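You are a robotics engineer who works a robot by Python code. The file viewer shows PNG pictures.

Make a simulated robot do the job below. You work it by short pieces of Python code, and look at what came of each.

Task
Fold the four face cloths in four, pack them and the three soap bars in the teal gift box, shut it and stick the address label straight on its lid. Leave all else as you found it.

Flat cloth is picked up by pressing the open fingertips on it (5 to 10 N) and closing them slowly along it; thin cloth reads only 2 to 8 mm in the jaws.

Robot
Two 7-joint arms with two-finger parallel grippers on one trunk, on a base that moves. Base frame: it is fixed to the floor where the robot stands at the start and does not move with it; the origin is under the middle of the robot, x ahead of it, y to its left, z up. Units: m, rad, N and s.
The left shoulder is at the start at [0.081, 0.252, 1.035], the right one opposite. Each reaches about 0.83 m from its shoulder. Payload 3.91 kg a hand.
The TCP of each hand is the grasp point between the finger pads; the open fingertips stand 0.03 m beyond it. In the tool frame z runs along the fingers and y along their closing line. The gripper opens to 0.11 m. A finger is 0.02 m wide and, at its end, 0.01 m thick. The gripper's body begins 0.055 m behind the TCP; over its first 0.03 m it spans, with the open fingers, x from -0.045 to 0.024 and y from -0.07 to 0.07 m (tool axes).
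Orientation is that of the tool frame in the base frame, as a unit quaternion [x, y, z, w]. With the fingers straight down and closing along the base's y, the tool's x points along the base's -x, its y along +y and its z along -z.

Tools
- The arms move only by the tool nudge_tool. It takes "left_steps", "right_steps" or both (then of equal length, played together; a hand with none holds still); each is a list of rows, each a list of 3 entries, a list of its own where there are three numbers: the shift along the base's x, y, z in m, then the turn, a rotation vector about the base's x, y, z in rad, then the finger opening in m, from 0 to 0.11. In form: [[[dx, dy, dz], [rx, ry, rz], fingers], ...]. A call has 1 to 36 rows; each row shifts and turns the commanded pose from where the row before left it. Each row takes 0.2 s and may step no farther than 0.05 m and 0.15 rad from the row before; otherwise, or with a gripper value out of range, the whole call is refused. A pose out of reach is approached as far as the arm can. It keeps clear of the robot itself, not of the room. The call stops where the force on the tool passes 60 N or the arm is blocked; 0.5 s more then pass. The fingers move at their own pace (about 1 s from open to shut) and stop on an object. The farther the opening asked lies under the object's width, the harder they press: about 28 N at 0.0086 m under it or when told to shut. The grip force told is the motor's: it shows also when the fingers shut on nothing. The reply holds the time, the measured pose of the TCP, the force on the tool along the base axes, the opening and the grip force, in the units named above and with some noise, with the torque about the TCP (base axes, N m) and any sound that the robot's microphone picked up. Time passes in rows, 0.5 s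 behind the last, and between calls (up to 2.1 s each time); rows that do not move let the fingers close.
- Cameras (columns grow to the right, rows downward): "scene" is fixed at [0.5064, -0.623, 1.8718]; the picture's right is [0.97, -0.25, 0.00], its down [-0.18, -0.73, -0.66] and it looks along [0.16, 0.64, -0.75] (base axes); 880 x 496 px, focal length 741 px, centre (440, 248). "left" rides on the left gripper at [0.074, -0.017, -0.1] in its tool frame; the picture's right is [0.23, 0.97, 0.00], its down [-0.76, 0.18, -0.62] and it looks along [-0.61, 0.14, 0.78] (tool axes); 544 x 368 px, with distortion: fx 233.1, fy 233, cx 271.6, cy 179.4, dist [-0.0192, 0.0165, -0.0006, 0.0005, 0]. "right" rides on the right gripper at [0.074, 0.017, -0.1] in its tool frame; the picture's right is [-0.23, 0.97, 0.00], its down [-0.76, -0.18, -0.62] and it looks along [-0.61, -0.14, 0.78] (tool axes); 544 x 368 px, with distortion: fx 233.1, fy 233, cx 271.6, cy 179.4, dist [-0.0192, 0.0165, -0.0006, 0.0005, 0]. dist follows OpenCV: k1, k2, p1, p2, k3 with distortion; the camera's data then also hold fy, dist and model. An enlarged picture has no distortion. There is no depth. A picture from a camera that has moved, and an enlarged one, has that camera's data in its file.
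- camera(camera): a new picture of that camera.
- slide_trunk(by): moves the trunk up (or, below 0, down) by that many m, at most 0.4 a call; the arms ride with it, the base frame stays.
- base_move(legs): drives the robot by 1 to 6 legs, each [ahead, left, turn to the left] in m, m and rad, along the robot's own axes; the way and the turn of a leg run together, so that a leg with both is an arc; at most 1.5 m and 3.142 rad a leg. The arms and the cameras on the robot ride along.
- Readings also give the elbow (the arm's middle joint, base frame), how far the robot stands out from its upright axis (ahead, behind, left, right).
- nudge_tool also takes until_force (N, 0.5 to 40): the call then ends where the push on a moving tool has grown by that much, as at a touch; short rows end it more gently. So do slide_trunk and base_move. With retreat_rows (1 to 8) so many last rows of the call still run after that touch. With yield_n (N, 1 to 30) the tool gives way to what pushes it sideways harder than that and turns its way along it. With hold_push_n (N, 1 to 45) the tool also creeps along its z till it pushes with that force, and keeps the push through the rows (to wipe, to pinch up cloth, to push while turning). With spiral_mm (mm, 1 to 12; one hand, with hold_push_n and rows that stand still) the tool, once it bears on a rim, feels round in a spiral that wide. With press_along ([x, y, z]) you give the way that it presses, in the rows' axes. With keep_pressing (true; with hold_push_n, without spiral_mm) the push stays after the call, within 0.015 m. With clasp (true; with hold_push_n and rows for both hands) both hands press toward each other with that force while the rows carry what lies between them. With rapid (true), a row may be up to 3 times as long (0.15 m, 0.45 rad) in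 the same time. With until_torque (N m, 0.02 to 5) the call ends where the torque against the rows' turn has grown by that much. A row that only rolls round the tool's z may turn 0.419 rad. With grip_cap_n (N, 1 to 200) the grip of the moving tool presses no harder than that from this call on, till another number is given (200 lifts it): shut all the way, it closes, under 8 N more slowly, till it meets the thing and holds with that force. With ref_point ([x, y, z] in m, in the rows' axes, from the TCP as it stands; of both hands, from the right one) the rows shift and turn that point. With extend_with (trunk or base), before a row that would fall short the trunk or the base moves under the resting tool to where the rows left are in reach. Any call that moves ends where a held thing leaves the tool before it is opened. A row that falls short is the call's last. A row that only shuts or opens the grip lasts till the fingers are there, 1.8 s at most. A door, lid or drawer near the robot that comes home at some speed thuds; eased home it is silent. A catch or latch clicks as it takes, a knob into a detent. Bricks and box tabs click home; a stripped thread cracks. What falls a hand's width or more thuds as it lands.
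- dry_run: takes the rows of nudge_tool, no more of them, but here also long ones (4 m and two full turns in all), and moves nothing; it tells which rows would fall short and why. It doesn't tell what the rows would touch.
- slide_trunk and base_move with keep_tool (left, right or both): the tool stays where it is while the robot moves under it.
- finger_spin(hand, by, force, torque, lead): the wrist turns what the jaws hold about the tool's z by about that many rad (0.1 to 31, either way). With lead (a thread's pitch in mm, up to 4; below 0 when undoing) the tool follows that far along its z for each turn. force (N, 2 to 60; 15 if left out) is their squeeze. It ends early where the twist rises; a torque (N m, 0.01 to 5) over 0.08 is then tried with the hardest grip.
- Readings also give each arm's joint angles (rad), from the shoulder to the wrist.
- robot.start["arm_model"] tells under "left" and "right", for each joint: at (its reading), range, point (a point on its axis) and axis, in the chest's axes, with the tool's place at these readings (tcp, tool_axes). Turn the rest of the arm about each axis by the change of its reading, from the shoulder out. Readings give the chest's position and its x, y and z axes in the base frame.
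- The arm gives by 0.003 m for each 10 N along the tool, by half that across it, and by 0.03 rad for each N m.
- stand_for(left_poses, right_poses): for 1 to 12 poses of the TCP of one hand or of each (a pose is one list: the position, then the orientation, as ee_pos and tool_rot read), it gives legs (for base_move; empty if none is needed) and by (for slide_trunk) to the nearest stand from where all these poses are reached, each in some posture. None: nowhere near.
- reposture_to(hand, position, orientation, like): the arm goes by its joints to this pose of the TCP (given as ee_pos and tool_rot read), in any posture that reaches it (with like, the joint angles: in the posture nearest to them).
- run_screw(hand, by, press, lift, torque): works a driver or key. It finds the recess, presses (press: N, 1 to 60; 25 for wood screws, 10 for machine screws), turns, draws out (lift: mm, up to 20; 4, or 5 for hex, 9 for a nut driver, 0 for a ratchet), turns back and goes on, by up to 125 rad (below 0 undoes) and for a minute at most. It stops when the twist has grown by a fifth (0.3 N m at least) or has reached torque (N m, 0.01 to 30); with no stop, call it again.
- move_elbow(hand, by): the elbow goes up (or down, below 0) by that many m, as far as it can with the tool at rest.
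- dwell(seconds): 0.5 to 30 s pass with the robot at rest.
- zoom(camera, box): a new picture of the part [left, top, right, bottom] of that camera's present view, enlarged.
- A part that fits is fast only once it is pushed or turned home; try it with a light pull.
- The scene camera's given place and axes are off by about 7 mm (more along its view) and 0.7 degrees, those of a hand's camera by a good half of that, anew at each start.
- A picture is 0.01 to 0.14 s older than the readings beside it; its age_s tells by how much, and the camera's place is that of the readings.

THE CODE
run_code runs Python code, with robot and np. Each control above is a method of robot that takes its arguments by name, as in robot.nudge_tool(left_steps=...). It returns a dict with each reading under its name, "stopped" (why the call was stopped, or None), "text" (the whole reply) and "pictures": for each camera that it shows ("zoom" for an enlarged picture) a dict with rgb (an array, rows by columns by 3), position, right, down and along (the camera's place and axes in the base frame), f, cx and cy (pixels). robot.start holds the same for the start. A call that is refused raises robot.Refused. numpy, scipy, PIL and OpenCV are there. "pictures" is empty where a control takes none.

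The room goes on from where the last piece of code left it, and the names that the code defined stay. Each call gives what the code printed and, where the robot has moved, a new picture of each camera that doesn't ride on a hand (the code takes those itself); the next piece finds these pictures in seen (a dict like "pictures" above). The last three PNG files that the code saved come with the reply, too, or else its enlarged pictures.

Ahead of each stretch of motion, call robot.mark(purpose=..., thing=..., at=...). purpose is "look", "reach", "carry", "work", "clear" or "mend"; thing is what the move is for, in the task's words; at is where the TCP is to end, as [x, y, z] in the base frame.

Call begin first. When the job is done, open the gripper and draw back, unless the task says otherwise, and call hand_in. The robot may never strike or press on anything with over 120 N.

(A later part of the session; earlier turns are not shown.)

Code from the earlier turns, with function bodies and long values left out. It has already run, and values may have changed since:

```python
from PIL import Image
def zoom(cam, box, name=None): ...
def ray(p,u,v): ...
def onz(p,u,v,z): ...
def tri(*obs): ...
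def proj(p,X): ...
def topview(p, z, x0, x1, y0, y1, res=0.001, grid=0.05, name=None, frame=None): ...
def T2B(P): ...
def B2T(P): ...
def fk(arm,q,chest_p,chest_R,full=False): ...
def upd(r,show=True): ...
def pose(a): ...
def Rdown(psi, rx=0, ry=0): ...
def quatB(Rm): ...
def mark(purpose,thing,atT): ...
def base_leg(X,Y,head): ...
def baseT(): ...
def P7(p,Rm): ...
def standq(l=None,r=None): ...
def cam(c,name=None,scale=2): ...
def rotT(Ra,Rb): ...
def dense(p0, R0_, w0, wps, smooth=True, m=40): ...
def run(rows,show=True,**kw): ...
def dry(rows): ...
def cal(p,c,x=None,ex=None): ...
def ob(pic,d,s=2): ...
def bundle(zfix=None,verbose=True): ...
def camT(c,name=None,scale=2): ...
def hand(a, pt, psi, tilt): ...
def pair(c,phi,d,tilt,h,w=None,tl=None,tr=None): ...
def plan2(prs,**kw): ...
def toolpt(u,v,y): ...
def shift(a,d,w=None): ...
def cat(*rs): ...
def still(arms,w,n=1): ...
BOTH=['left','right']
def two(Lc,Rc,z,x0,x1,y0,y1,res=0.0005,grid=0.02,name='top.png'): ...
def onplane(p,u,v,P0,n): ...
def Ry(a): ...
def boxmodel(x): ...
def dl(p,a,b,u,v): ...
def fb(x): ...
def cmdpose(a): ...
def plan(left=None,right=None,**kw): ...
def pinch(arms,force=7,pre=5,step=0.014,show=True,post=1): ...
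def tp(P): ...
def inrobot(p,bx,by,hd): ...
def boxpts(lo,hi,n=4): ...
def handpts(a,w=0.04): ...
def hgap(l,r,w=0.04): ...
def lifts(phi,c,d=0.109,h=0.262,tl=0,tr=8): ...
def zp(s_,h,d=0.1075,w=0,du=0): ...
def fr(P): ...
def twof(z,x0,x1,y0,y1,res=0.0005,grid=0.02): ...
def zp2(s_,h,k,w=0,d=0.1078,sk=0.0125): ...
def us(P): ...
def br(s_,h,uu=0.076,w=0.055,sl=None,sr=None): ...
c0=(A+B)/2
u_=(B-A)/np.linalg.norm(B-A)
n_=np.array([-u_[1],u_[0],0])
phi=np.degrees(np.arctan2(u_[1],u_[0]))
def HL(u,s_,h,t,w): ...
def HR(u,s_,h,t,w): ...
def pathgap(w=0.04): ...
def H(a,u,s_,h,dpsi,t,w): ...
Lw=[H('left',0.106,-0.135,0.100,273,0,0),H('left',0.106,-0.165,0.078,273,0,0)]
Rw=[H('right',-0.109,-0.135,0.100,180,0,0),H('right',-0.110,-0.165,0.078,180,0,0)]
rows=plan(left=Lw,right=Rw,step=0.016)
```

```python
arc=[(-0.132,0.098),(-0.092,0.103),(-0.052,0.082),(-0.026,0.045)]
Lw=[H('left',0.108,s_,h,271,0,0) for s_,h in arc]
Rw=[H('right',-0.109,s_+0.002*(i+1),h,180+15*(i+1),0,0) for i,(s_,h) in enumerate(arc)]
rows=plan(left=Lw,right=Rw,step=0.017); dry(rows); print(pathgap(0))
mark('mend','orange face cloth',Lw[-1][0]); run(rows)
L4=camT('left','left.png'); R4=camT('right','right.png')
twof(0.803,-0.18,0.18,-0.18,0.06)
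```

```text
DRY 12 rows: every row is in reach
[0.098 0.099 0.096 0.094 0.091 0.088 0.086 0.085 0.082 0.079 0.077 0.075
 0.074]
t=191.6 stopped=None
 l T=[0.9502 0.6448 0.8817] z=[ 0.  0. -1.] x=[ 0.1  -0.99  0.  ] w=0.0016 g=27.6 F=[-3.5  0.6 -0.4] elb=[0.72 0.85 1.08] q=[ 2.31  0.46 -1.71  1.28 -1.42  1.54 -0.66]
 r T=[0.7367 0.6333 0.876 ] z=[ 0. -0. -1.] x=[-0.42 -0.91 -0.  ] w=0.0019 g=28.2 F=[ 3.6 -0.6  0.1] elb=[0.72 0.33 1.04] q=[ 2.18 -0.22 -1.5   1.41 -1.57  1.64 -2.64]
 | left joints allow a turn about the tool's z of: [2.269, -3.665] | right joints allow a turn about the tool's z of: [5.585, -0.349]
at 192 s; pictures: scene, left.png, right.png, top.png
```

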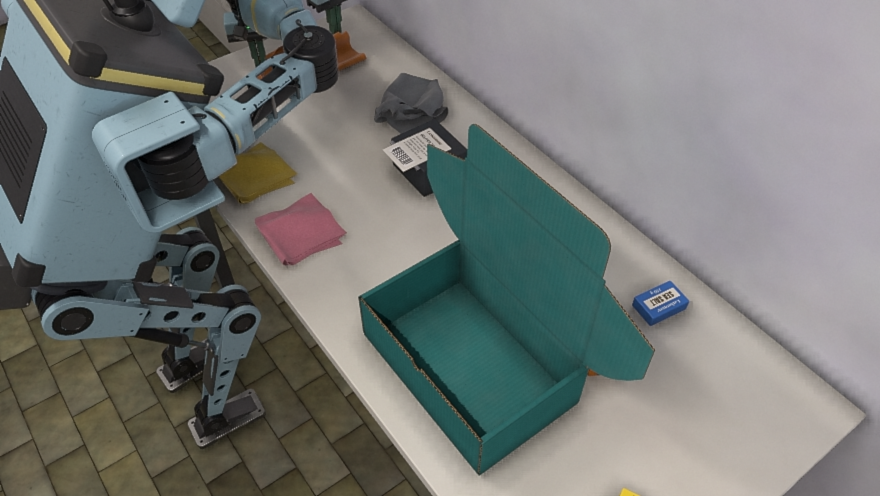

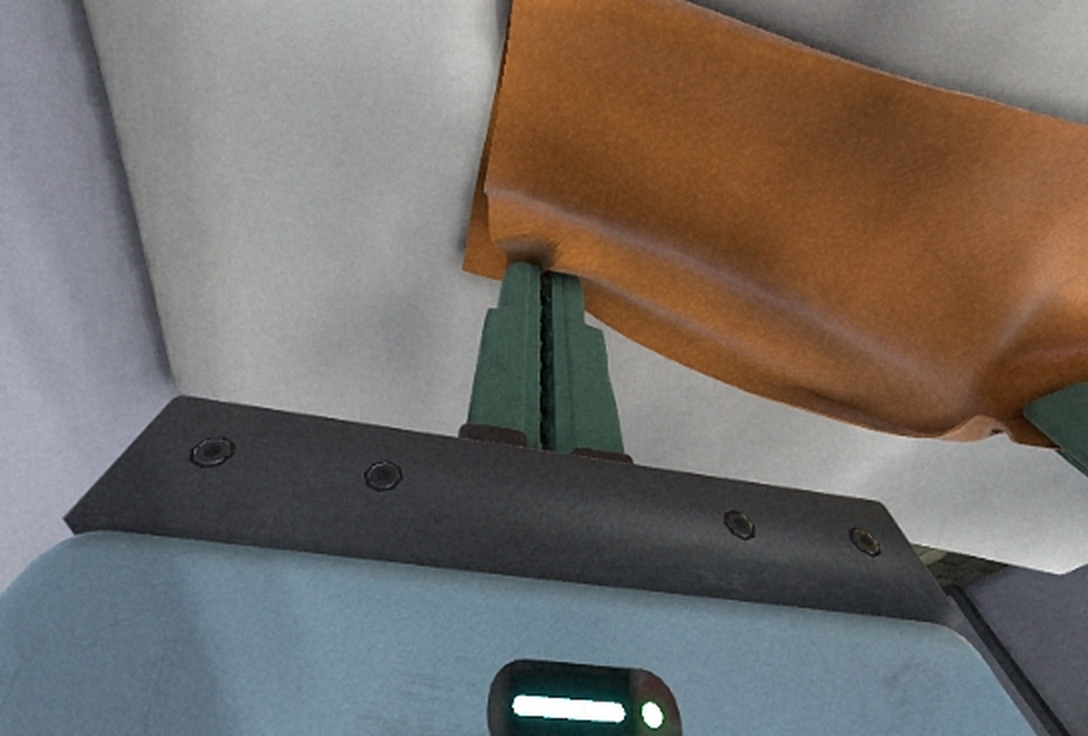

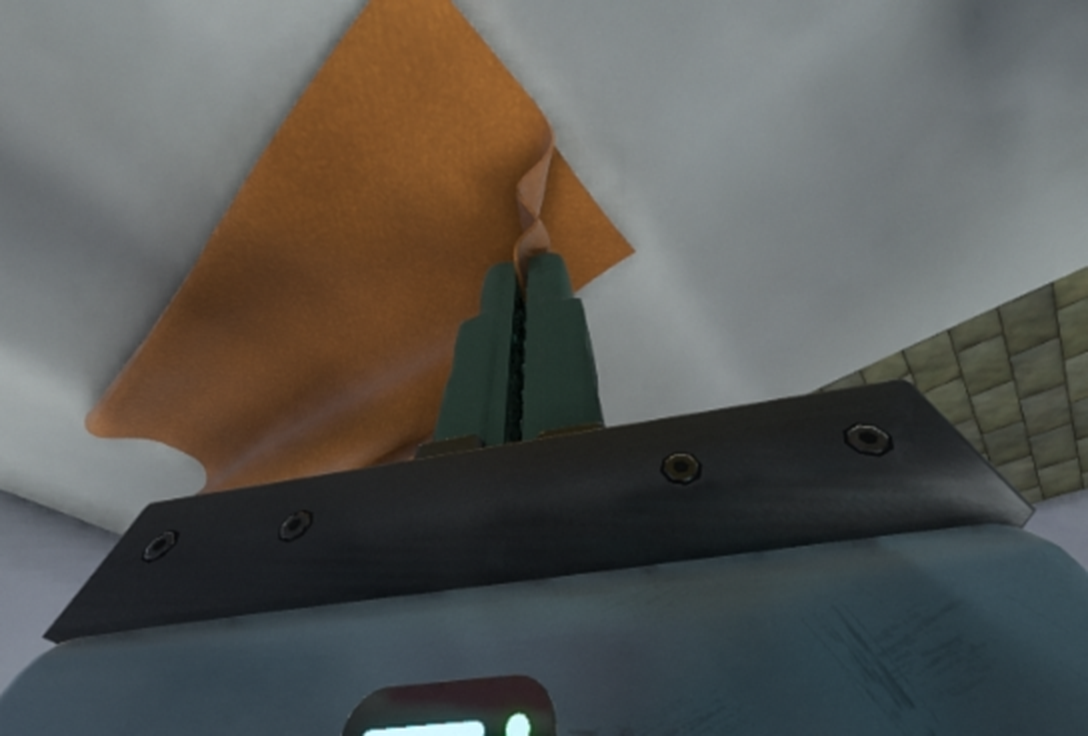

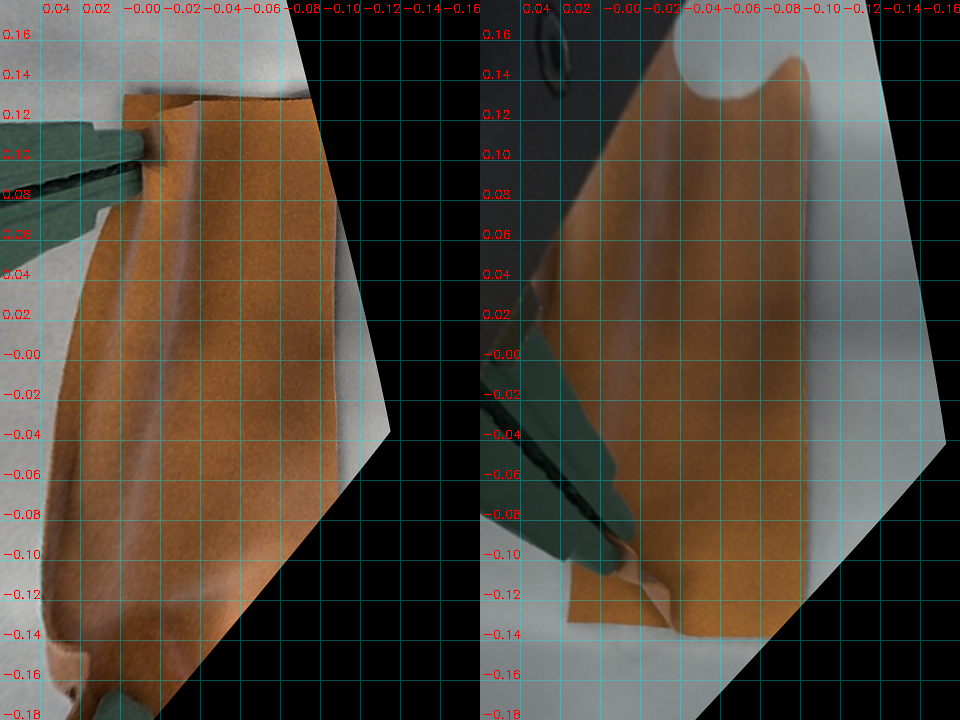

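```python
arc=[(-0.06,0.078),(-0.105,0.10),(-0.147,0.094)]
Lw=[H('left',0.108,s_,h,271,0,0) for s_,h in arc]
Rw=[H('right',-0.104,s_+0.012,h,232,0,0) for s_,h in arc]
rows=plan(left=Lw,right=Rw,step=0.02); dry(rows)
mark('mend','orange face cloth',Lw[-1][0]); run(rows)
L4=camT('left','left.png'); R4=camT('right','right.png')
twof(0.803,-0.18,0.18,-0.18,0.06)
```

```text
DRY 9 rows: every row is in reach
t=193.9 stopped=None
 l T=[0.9628 0.5224 0.9301] z=[-0. -0. -1.] x=[ 0.1  -0.99  0.  ] w=0.0016 g=28.0 F=[-2.8  0.8 -0.3] elb=[0.74 0.73 1.1 ] q=[ 2.35  0.1  -1.65  0.94 -1.38  1.63 -0.63]
 r T=[0.7496 0.5159 0.9254] z=[-0. -0. -1.] x=[-0.54 -0.84  0.  ] w=0.0019 g=28.1 F=[ 3.  -0.3  0.4] elb=[0.74 0.21 1.06] q=[ 2.22  0.12 -1.4   1.74 -1.48  1.74 -2.5 ]
 | left joints allow a turn about the tool's z of: [2.269, -3.665] | right joints allow a turn about the tool's z of: [5.585, -0.349]
at 194 s; pictures: scene, left.png, right.png, top.png
```

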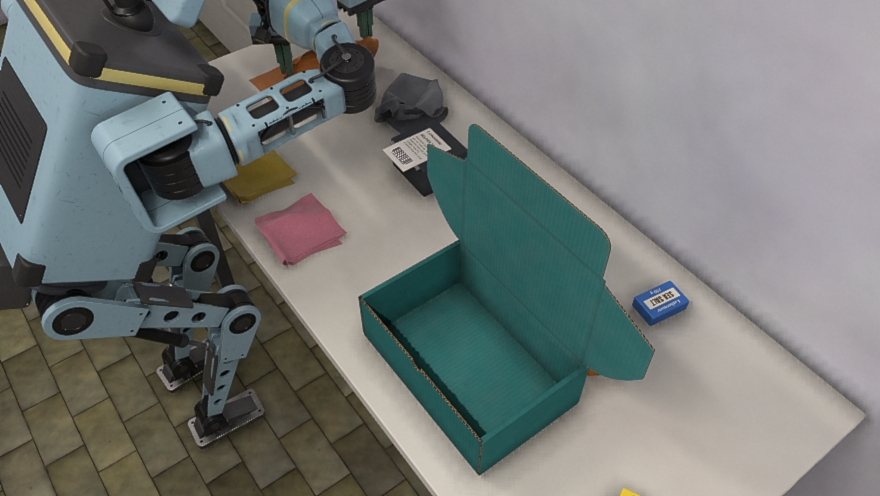

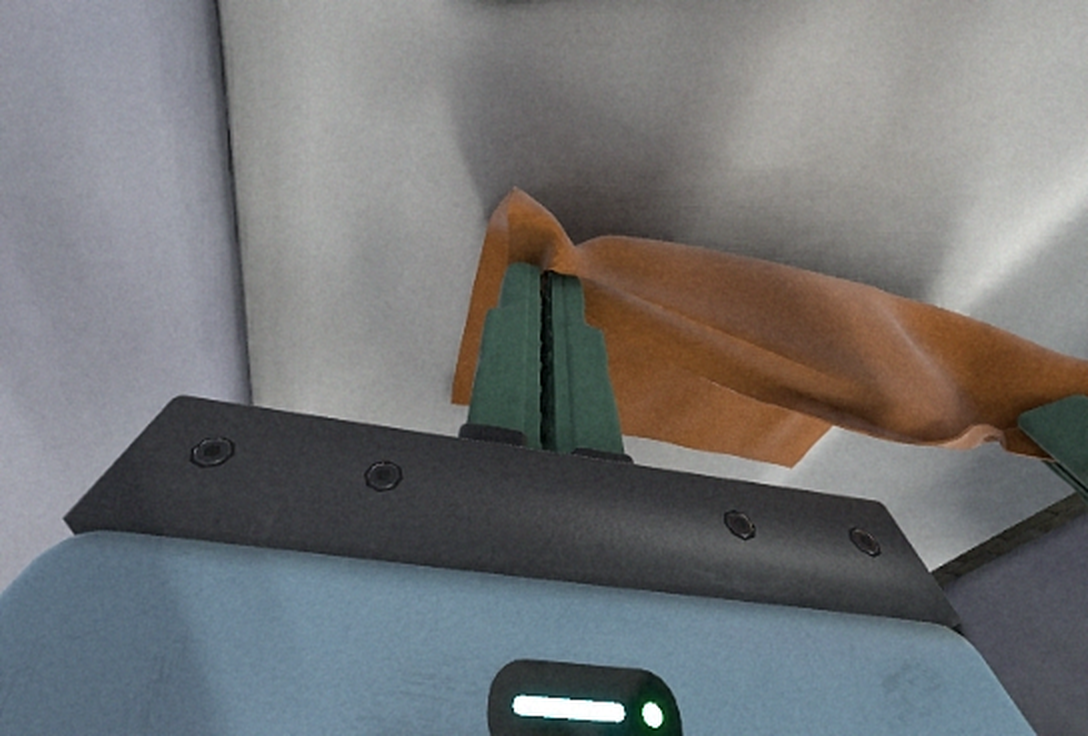

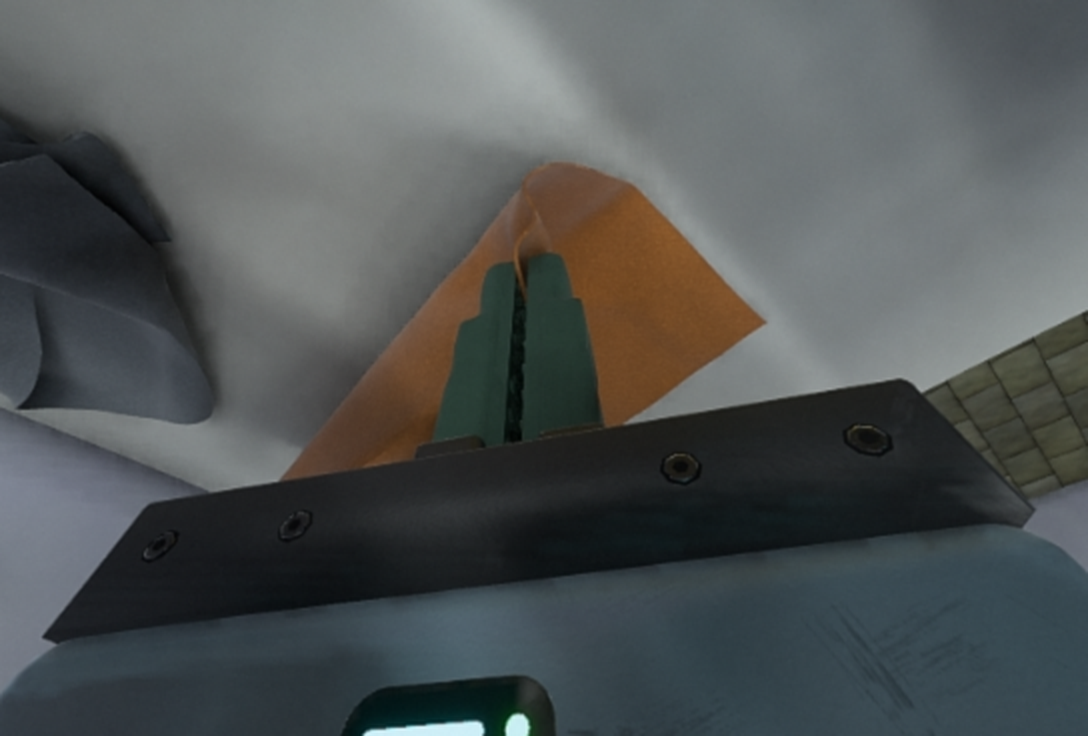

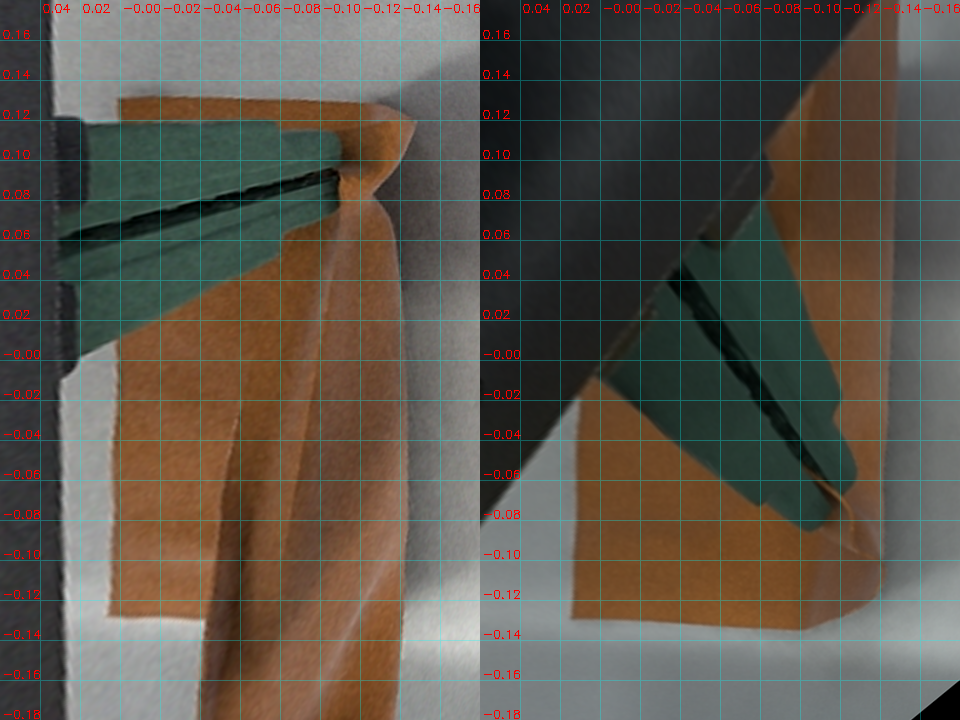

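```python
arc=[(-0.128,0.098),(-0.10,0.081),(-0.075,0.059),(-0.05,0.038),(-0.028,0.019),(-0.012,0.009)]
Lw=[H('left',0.107,s_,h,271,0,0) for s_,h in arc]
Rw=[H('right',-0.099,s_+0.011,h,232,0,0) for s_,h in arc]
rows=plan(left=Lw,right=Rw,step=0.014); dry(rows)
mark('mend','orange face cloth',Lw[-1][0]); run(rows)
L4=camT('left','left.png'); R4=camT('right','right.png')
twof(0.805,-0.18,0.18,-0.18,0.06)
```

```text
DRY 13 rows: right hand would fall short: row 13 (row 13: the arm would meet the robot's body; short by 0.005 m and 0.0 rad; the last pose is in reach with the trunk moved by 0.05 m; with extend_with the robot looks for a place from which the rows are in reach)
t=196.9 stopped=None
 l T=[0.9507 0.6579 0.8456] z=[ 0. -0. -1.] x=[ 0.11 -0.99  0.  ] w=0.0016 g=28.1 F=[ 0.2  0.  -0.1] elb=[0.71 0.86 1.06] q=[ 2.26  0.49 -1.74  1.3  -1.46  1.48 -0.67]
 r T=[0.7444 0.6466 0.8425] z=[ 0.  0. -1.] x=[-0.55 -0.84 -0.  ] w=0.0019 g=27.9 F=[-0.4 -0.1  0.1] elb=[0.72 0.34 1.02] q=[ 2.12 -0.26 -1.54  1.33 -1.62  1.6  -2.54]
 | right hand out of reach, approached as far as the arm can: row 13 (row 13: the arm would meet the robot's body; short by 0.005 m and 0.0 rad) | left joints allow a turn about the tool's z of: [2.269, -3.665] | right joints allow a turn about the tool's z of: [5.585, 0.0]
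at 197 s; pictures: scene, left.png, right.png, top.png
```

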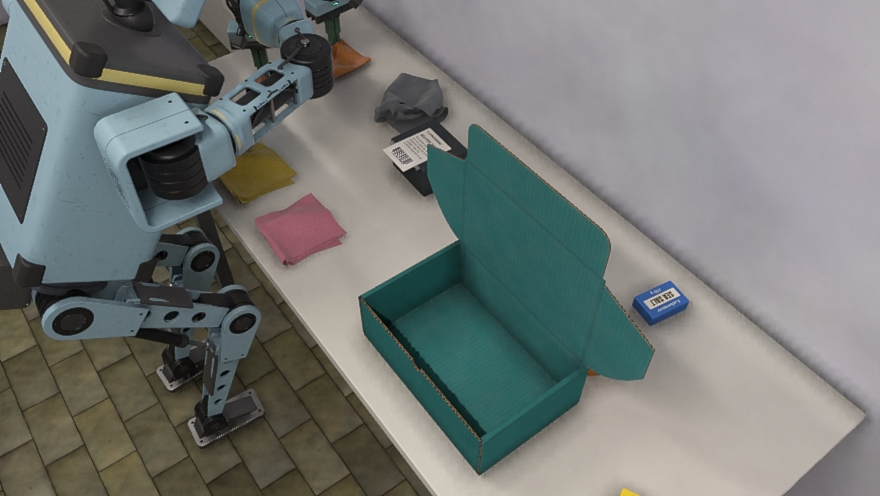

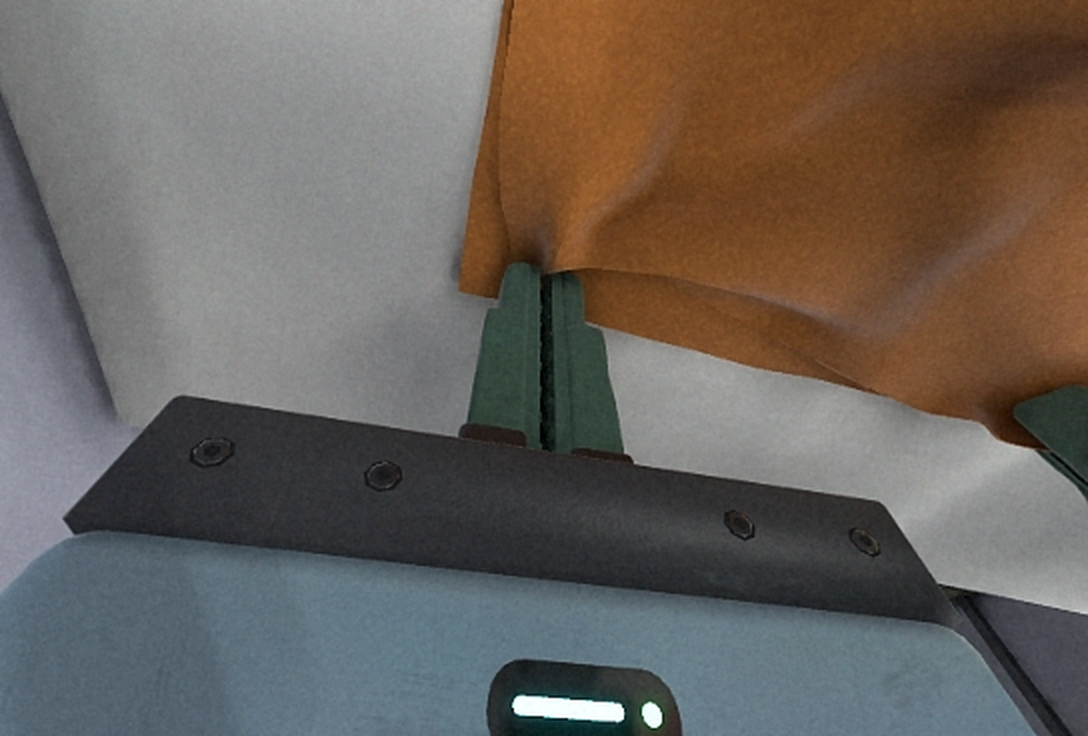

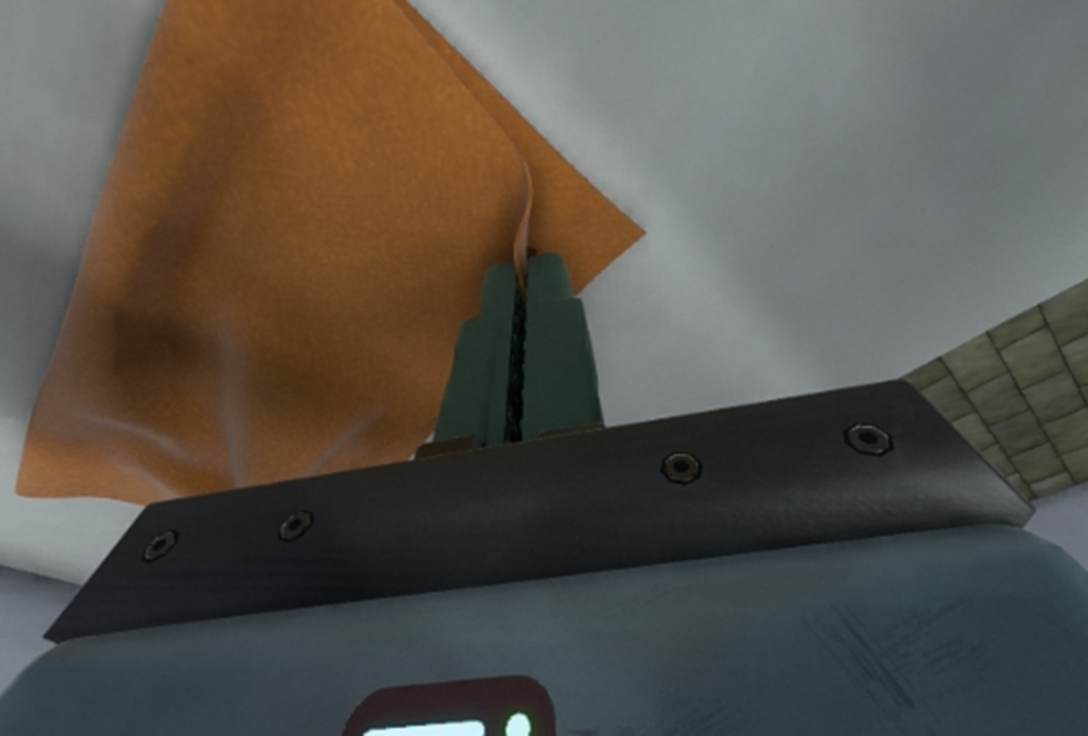

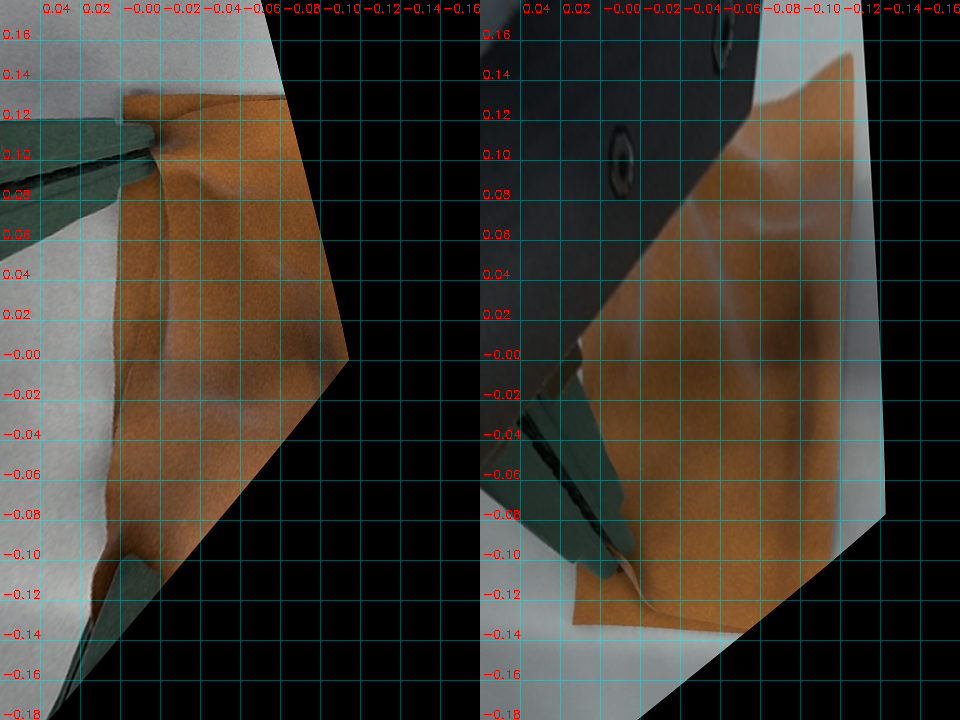

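```python
Lw=[H('left',0.110,-0.008,0.02,271,0,0.03),H('left',0.108,-0.006,0.045,271,0,0.04)]
Rw=[H('right',-0.102,-0.008,0.02,230,0,0.03),H('right',-0.102,-0.012,0.045,222,0,0.04)]
cm=(c0-0.06*n_)[:2]; ph2=phi-1.5+90
l2,r2=pair(cm,ph2,0.053,25,0.042,0.04)
Lw2=[H('left',0.07,0.01,0.06,270,14,0.04),l2]; Rw2=[H('right',-0.07,-0.085,0.06,160,10,0.04),r2]
dry(plan(left=Lw+Lw2,right=Rw+Rw2)); print(pathgap())
mark('clear','orange face cloth',Lw[-1][0])
run(still(BOTH,0.018),show=False)
run(plan(left=Lw,right=Rw,step=0.015),show=False)
mark('reach','orange face cloth',l2[0])
run(plan(left=Lw2,right=Rw2))
L4=camT('left','left.png'); R4=camT('right','right.png')
twof(0.806,-0.17,0.17,-0.2,0.06)
```

```text
DRY 21 rows: every row is in reach
[0.066 0.074 0.077 0.072 0.07  0.071 0.065 0.053 0.044 0.04  0.032 0.035
 0.038 0.037 0.044 0.041 0.039 0.049 0.03  0.013 0.017 0.016]
t=203.6 stopped=None
 l T=[0.8439 0.6578 0.8792] z=[ 0.02 -0.43 -0.9 ] x=[ 0.06 -0.9   0.43] w=0.0405 g=0.2 F=[ 0.5 -0.7 -0.4] elb=[0.64 0.97 1.04] q=[ 2.17  0.91 -1.56  1.86 -1.31  1.22 -0.6 ]
 r T=[0.8513 0.5437 0.8741] z=[-0.03  0.42 -0.91] x=[-0.06  0.9   0.42] w=0.0408 g=0.2 F=[-0.7 -0.1  0.4] elb=[0.74 0.18 1.  ] q=[ 2.03  0.21 -1.38  1.49 -1.55  1.31 -0.38]
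 | left joints allow a turn about the tool's z of: [2.443, -3.665] | right joints allow a turn about the tool's z of: [3.316, -2.618]
at 204 s; pictures: scene, left.png, right.png, top.png
```

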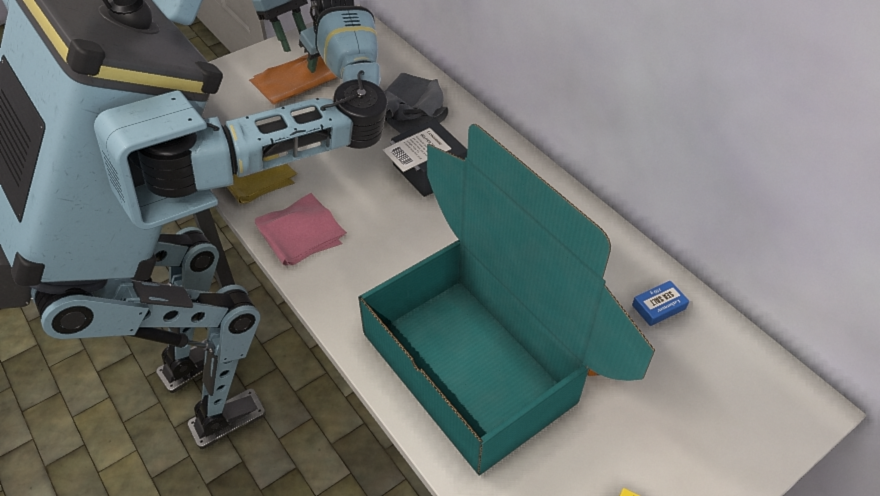

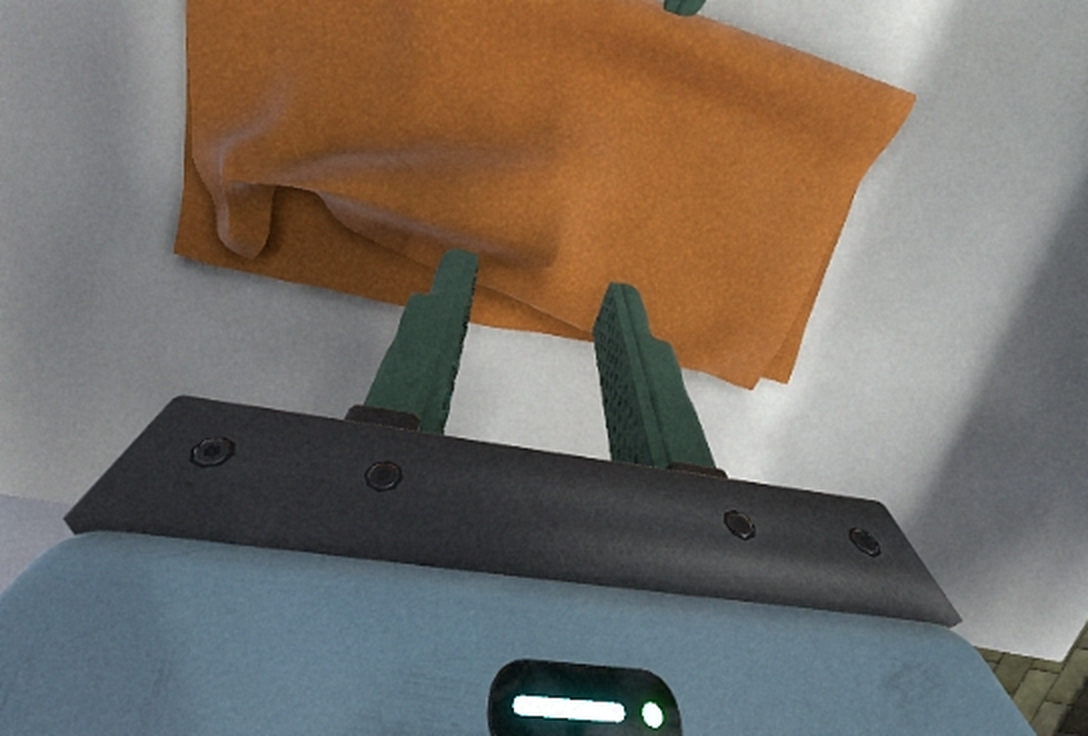

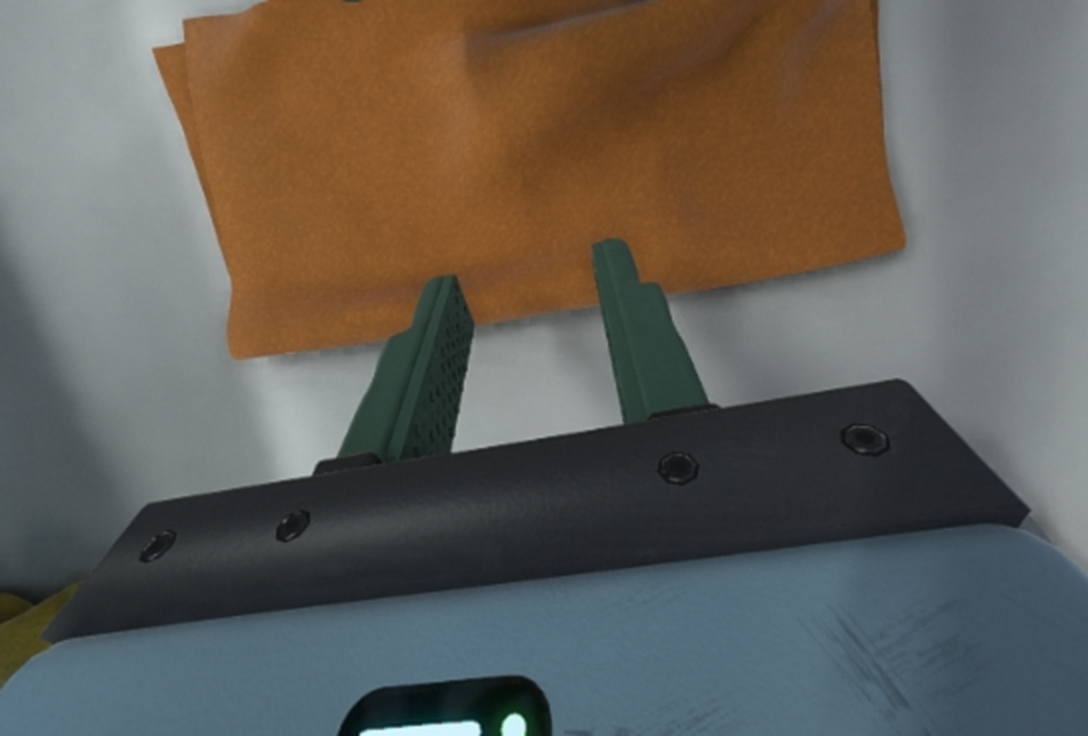

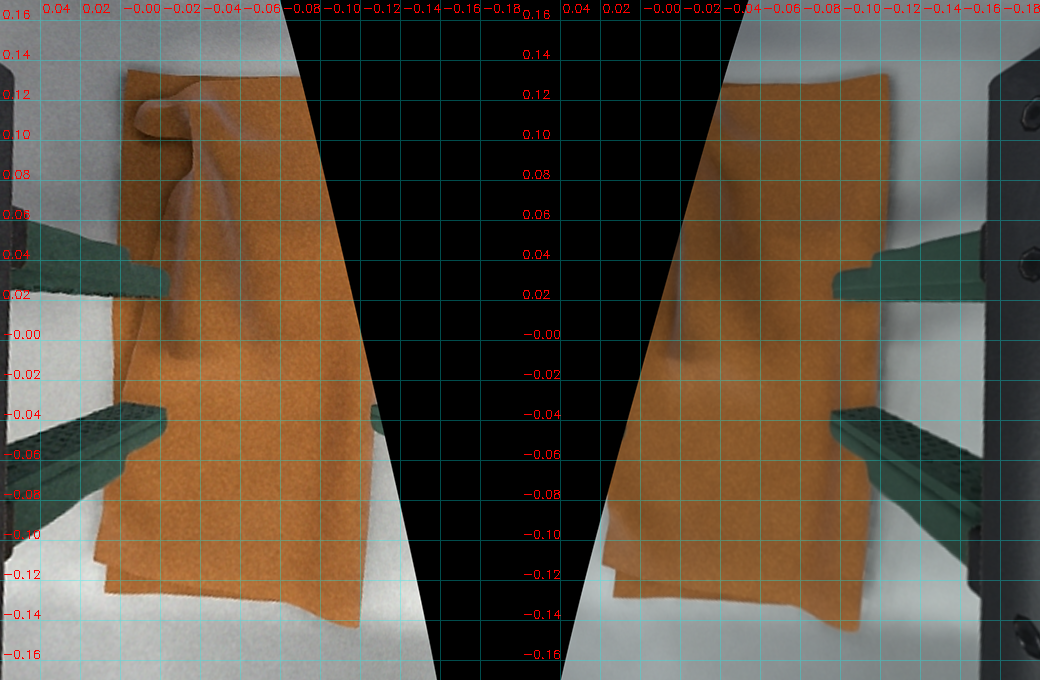

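```python
b=zoom('left',[70,40,250,160],'z3.png')
Image.open('z3.png').resize((1088,742),Image.LANCZOS).save('z3.png')
```

```text
at 204 s; pictures: z3.png
```

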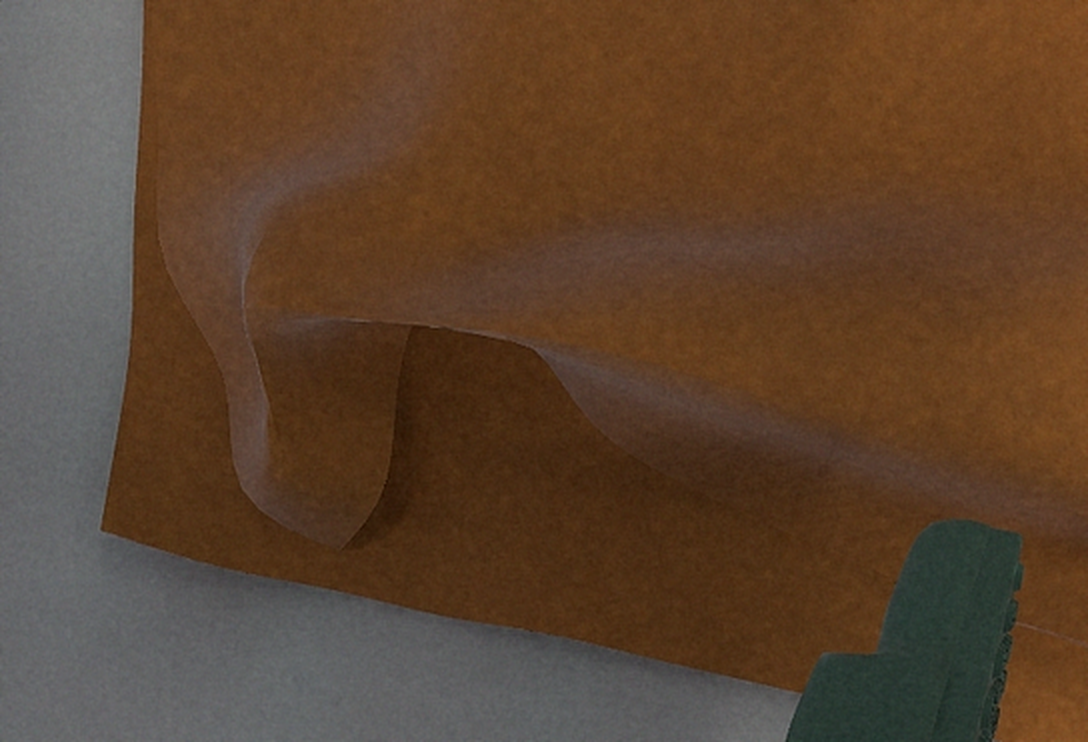

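```python
l=(*hand('left',[*(c0+0.0065*u_-0.020*n_)[:2],0.006],ph2+180,25),0.04); r=(*hand('right',[*(c0+0.003*u_-0.108*n_)[:2],0.005],ph2,27),0.04)
l=(*hand('left',[*(c0+0.0065*u_-0.020*n_)[:2],0.006],ph2+180,30),0.04); r=(*hand('right',[*(c0+0.003*u_-0.108*n_)[:2],0.005],ph2,28),0.04)
rows=plan(left=[l],right=[r],step=0.018); print(pathgap())
mark('reach','orange face cloth',l[0]); run(rows,show=False)
pinch(BOTH,force=8,step=0.0095)
L4=camT('left','left.png'); R4=camT('right','right.png')
```

```text
[0.017 0.018 0.02  0.022 0.023]
t=212.8 stopped=None
 l T=[0.8498 0.6459 0.8383] z=[ 0.04 -0.5  -0.87] x=[ 0.05 -0.86  0.5 ] w=0.0035 g=27.5 F=[-0.3 -0.3  8.4] elb=[0.64 0.97 1.02] q=[ 2.05  0.9  -1.55  1.83 -1.34  1.09 -0.66]
 r T=[0.854  0.5484 0.833 ] z=[-0.02  0.47 -0.88] x=[-0.06  0.88  0.47] w=0.0035 g=5.1 F=[-1.6  0.   7.4] elb=[0.73 0.18 0.98] q=[ 1.94  0.22 -1.4   1.48 -1.6   1.22 -0.42]
 | left joints allow a turn about the tool's z of: [2.269, -4.189] | right joints allow a turn about the tool's z of: [3.491, -2.443]
at 213 s; pictures: scene, left.png, right.png
```

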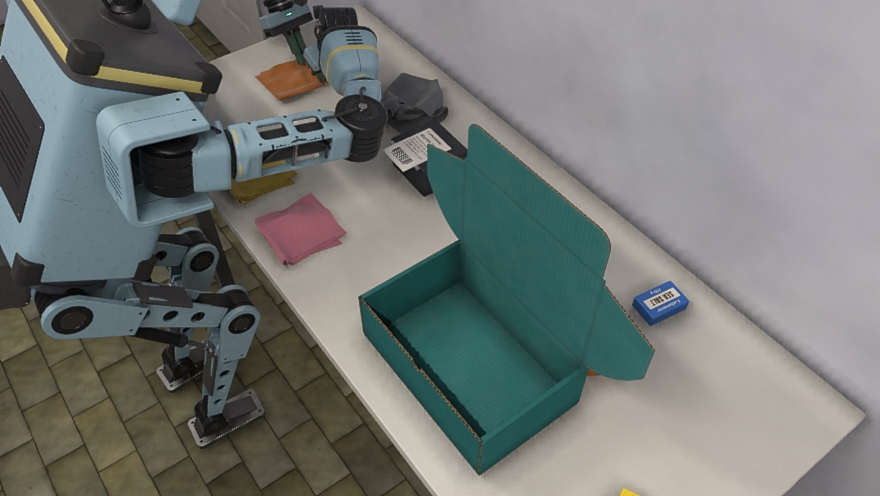

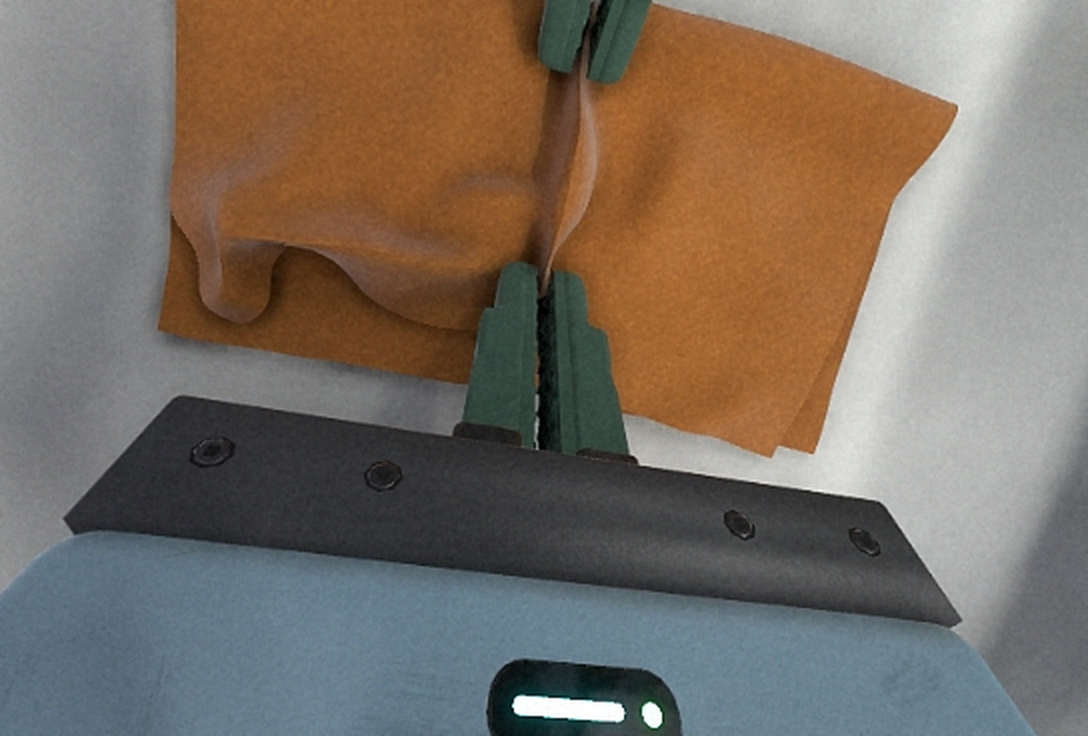

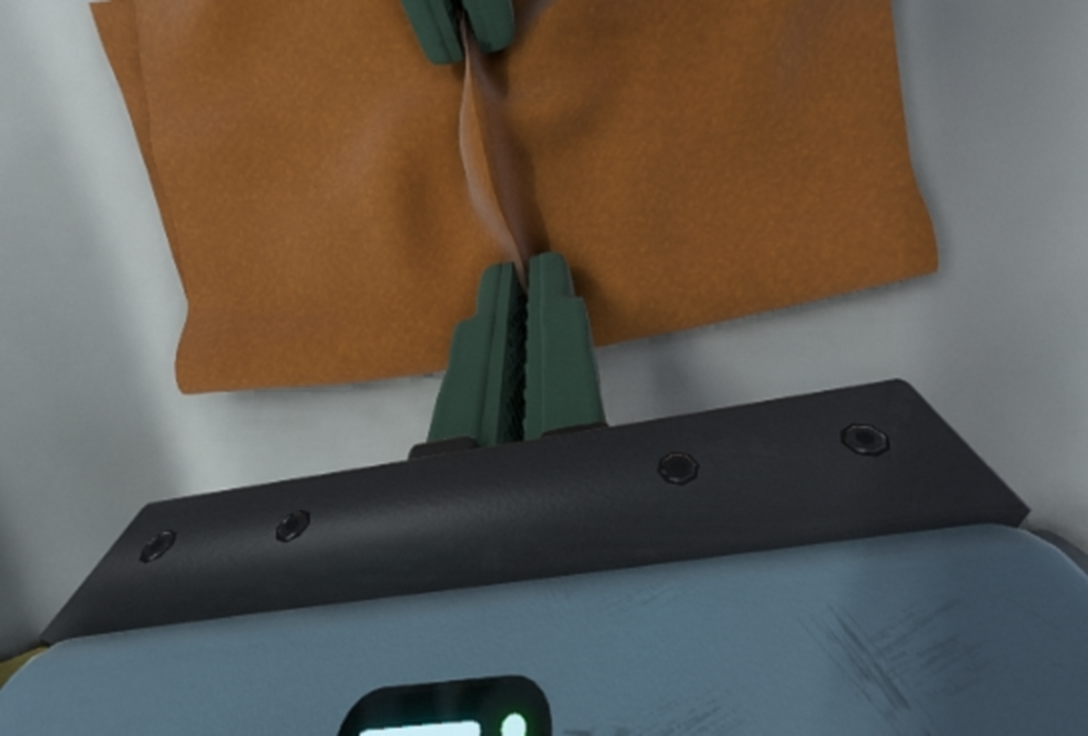

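```python
cc=(c0+0.0047*u_-0.064*n_)[:2]
def pr(c,ph,h,d=0.0435,w=0): return pair(c,ph,d,0,h,w,30,28)
prs=[pr(cc,ph2-2,0.016,0.044),pr(cc,ph2-2,0.09),pr(cc+[-0.01,-0.03],91,0.15),pr((0.825,0.47),90,0.165),pr((0.82,0.375),90,0.15)]
rows=plan2(prs,step=0.024); dry(rows); print(pathgap(0).min())
mark('work','orange face cloth',prs[-1][0][0]); run(rows)
L4=camT('left','left.png'); R4=camT('right','right.png'); z=zoom('scene',[270,60,450,200],'z1.png')
```

```text
DRY 16 rows: every row is in reach
0.02
t=216.4 stopped=None
 l T=[0.8203 0.4263 0.9854] z=[-0.01 -0.5  -0.87] x=[-0.   -0.87  0.5 ] w=0.0035 g=27.7 F=[ 0.3 -0.5 -0.8] elb=[0.72 0.81 1.1 ] q=[ 2.33  0.35 -1.48  1.67 -1.26  1.2  -0.25]
 r T=[0.8199 0.3239 0.98  ] z=[-0.    0.46 -0.89] x=[-0.    0.89  0.46] w=0.0022 g=27.5 F=[-0.4 -0.3  0.1] elb=[0.66 0.   1.03] q=[ 2.06  0.81 -1.13  1.88 -1.29  1.52 -0.47]
 | left joints allow a turn about the tool's z of: [2.793, -3.84] | right joints allow a turn about the tool's z of: [3.491, -2.443]
at 217 s; pictures: scene, left.png, right.png, z1.png
```

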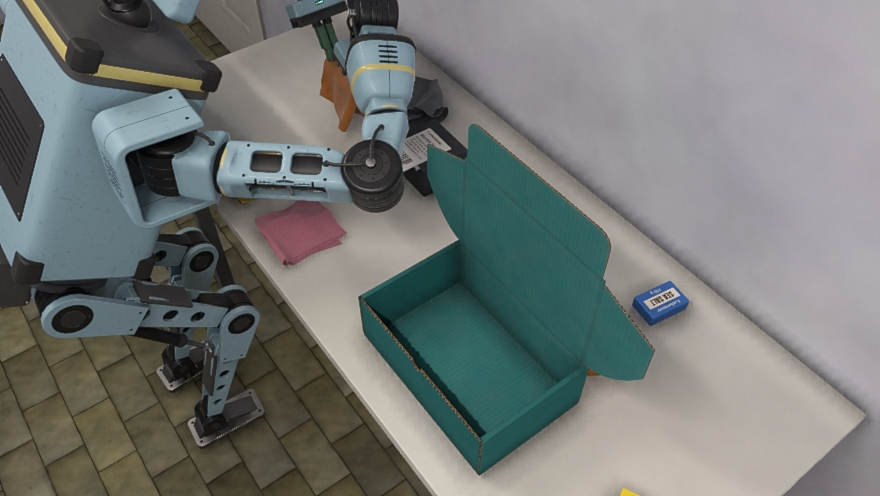

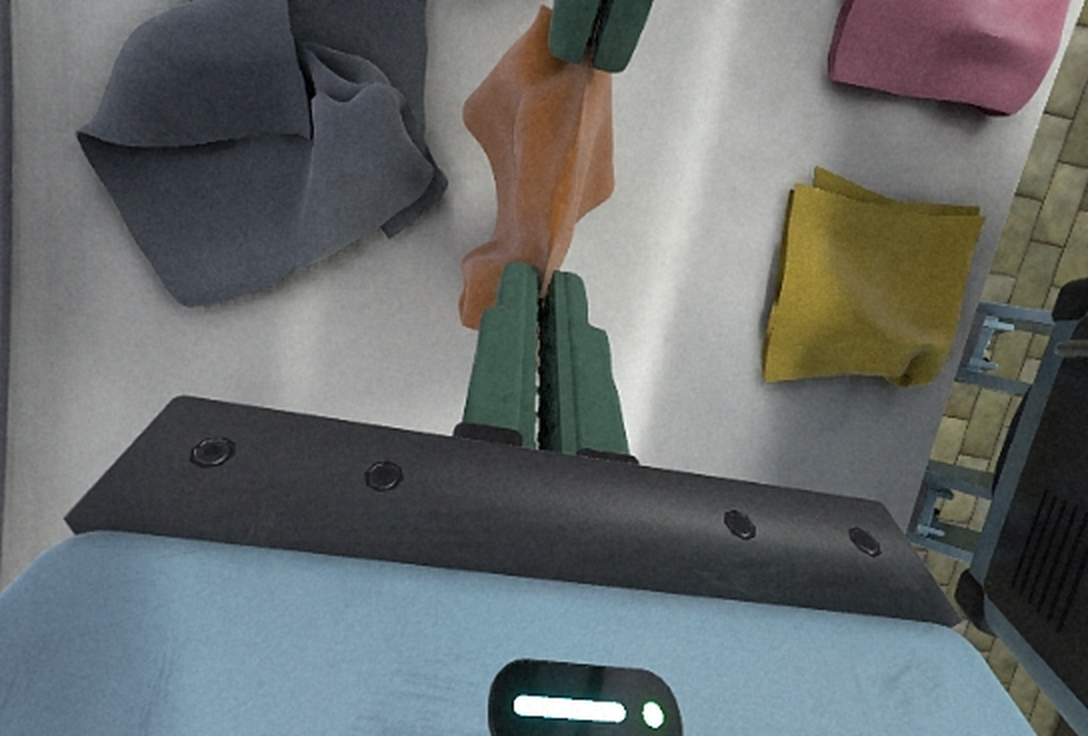

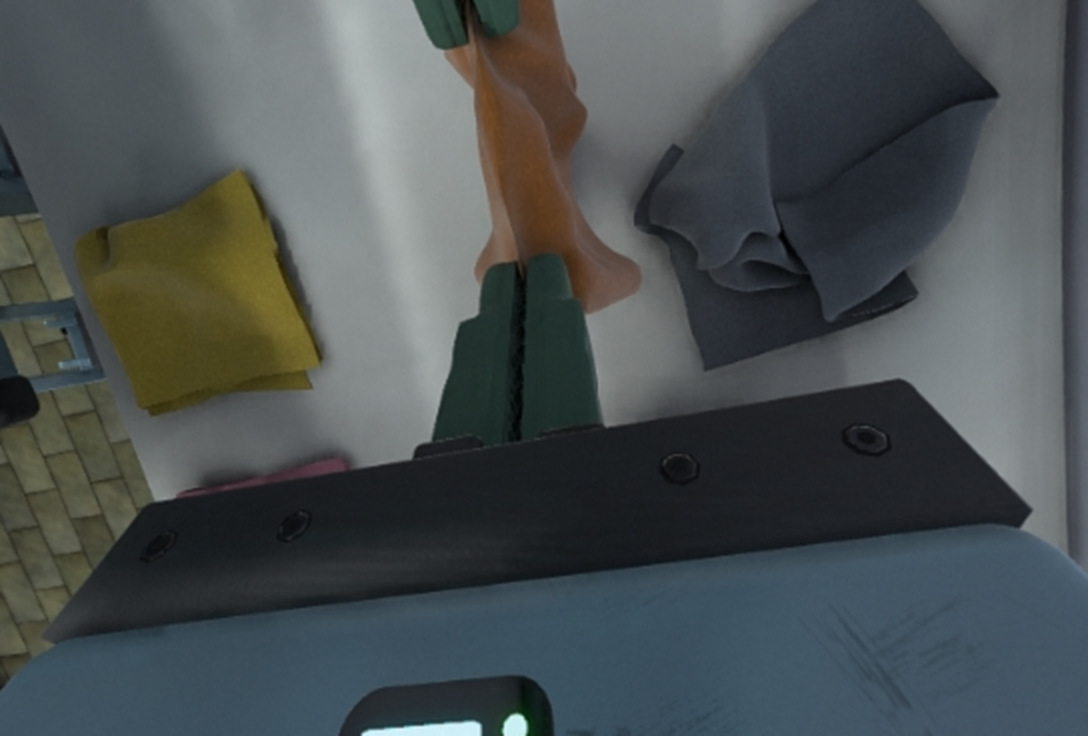

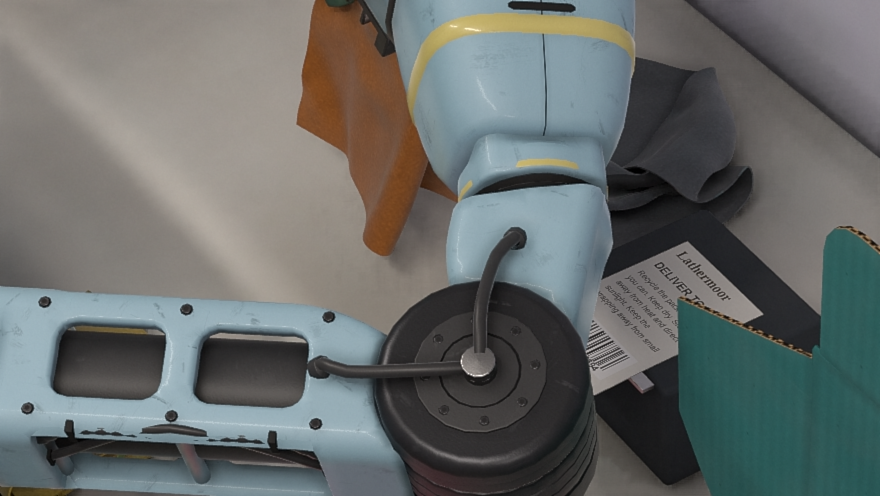

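```python
GL2,GR2=L4,R4
GLz=cal(zoom('left',[20,0,240,160]),'left'); GRz=cal(zoom('right',[300,0,520,195]),'right')
prof=[(0.815,0.116),(0.778,0.101),(0.735,0.066),(0.695,0.028),(0.673,0.014)]
prs=[pr((x,0.375),90,h,0.0455) for x,h in prof]
rows=plan2(prs,step=0.016); dry(rows)
mark('work','orange face cloth',prs[-1][0][0]); run(rows)
L4=camT('left','left.png'); R4=camT('right','right.png'); two(L4,R4,0.81,0.62,0.88,0.25,0.51,res=0.0004)
```

```text
DRY 15 rows: every row is in reach
t=221.6 stopped=None
 l T=[0.6727 0.4269 0.8518] z=[ 0.   -0.5  -0.87] x=[-0.   -0.87  0.5 ] w=0.0035 g=28.4 F=[ 0.5 -0.6 -0.7] elb=[0.73 0.82 1.05] q=[ 2.22  0.38 -1.69  2.23 -1.76  0.96  0.34]
 r T=[0.6728 0.3252 0.846 ] z=[ 0.    0.47 -0.88] x=[0.   0.88 0.47] w=0.0022 g=28.0 F=[-0.4  0.1  0.4] elb=[ 0.58 -0.06  0.97] q=[ 1.76  1.07 -1.23  2.48 -1.59  1.23 -0.22]
 | left joints allow a turn about the tool's z of: [3.316, -2.793] | right joints allow a turn about the tool's z of: [3.142, -2.793]
at 222 s; pictures: scene, left.png, right.png, top.png
```

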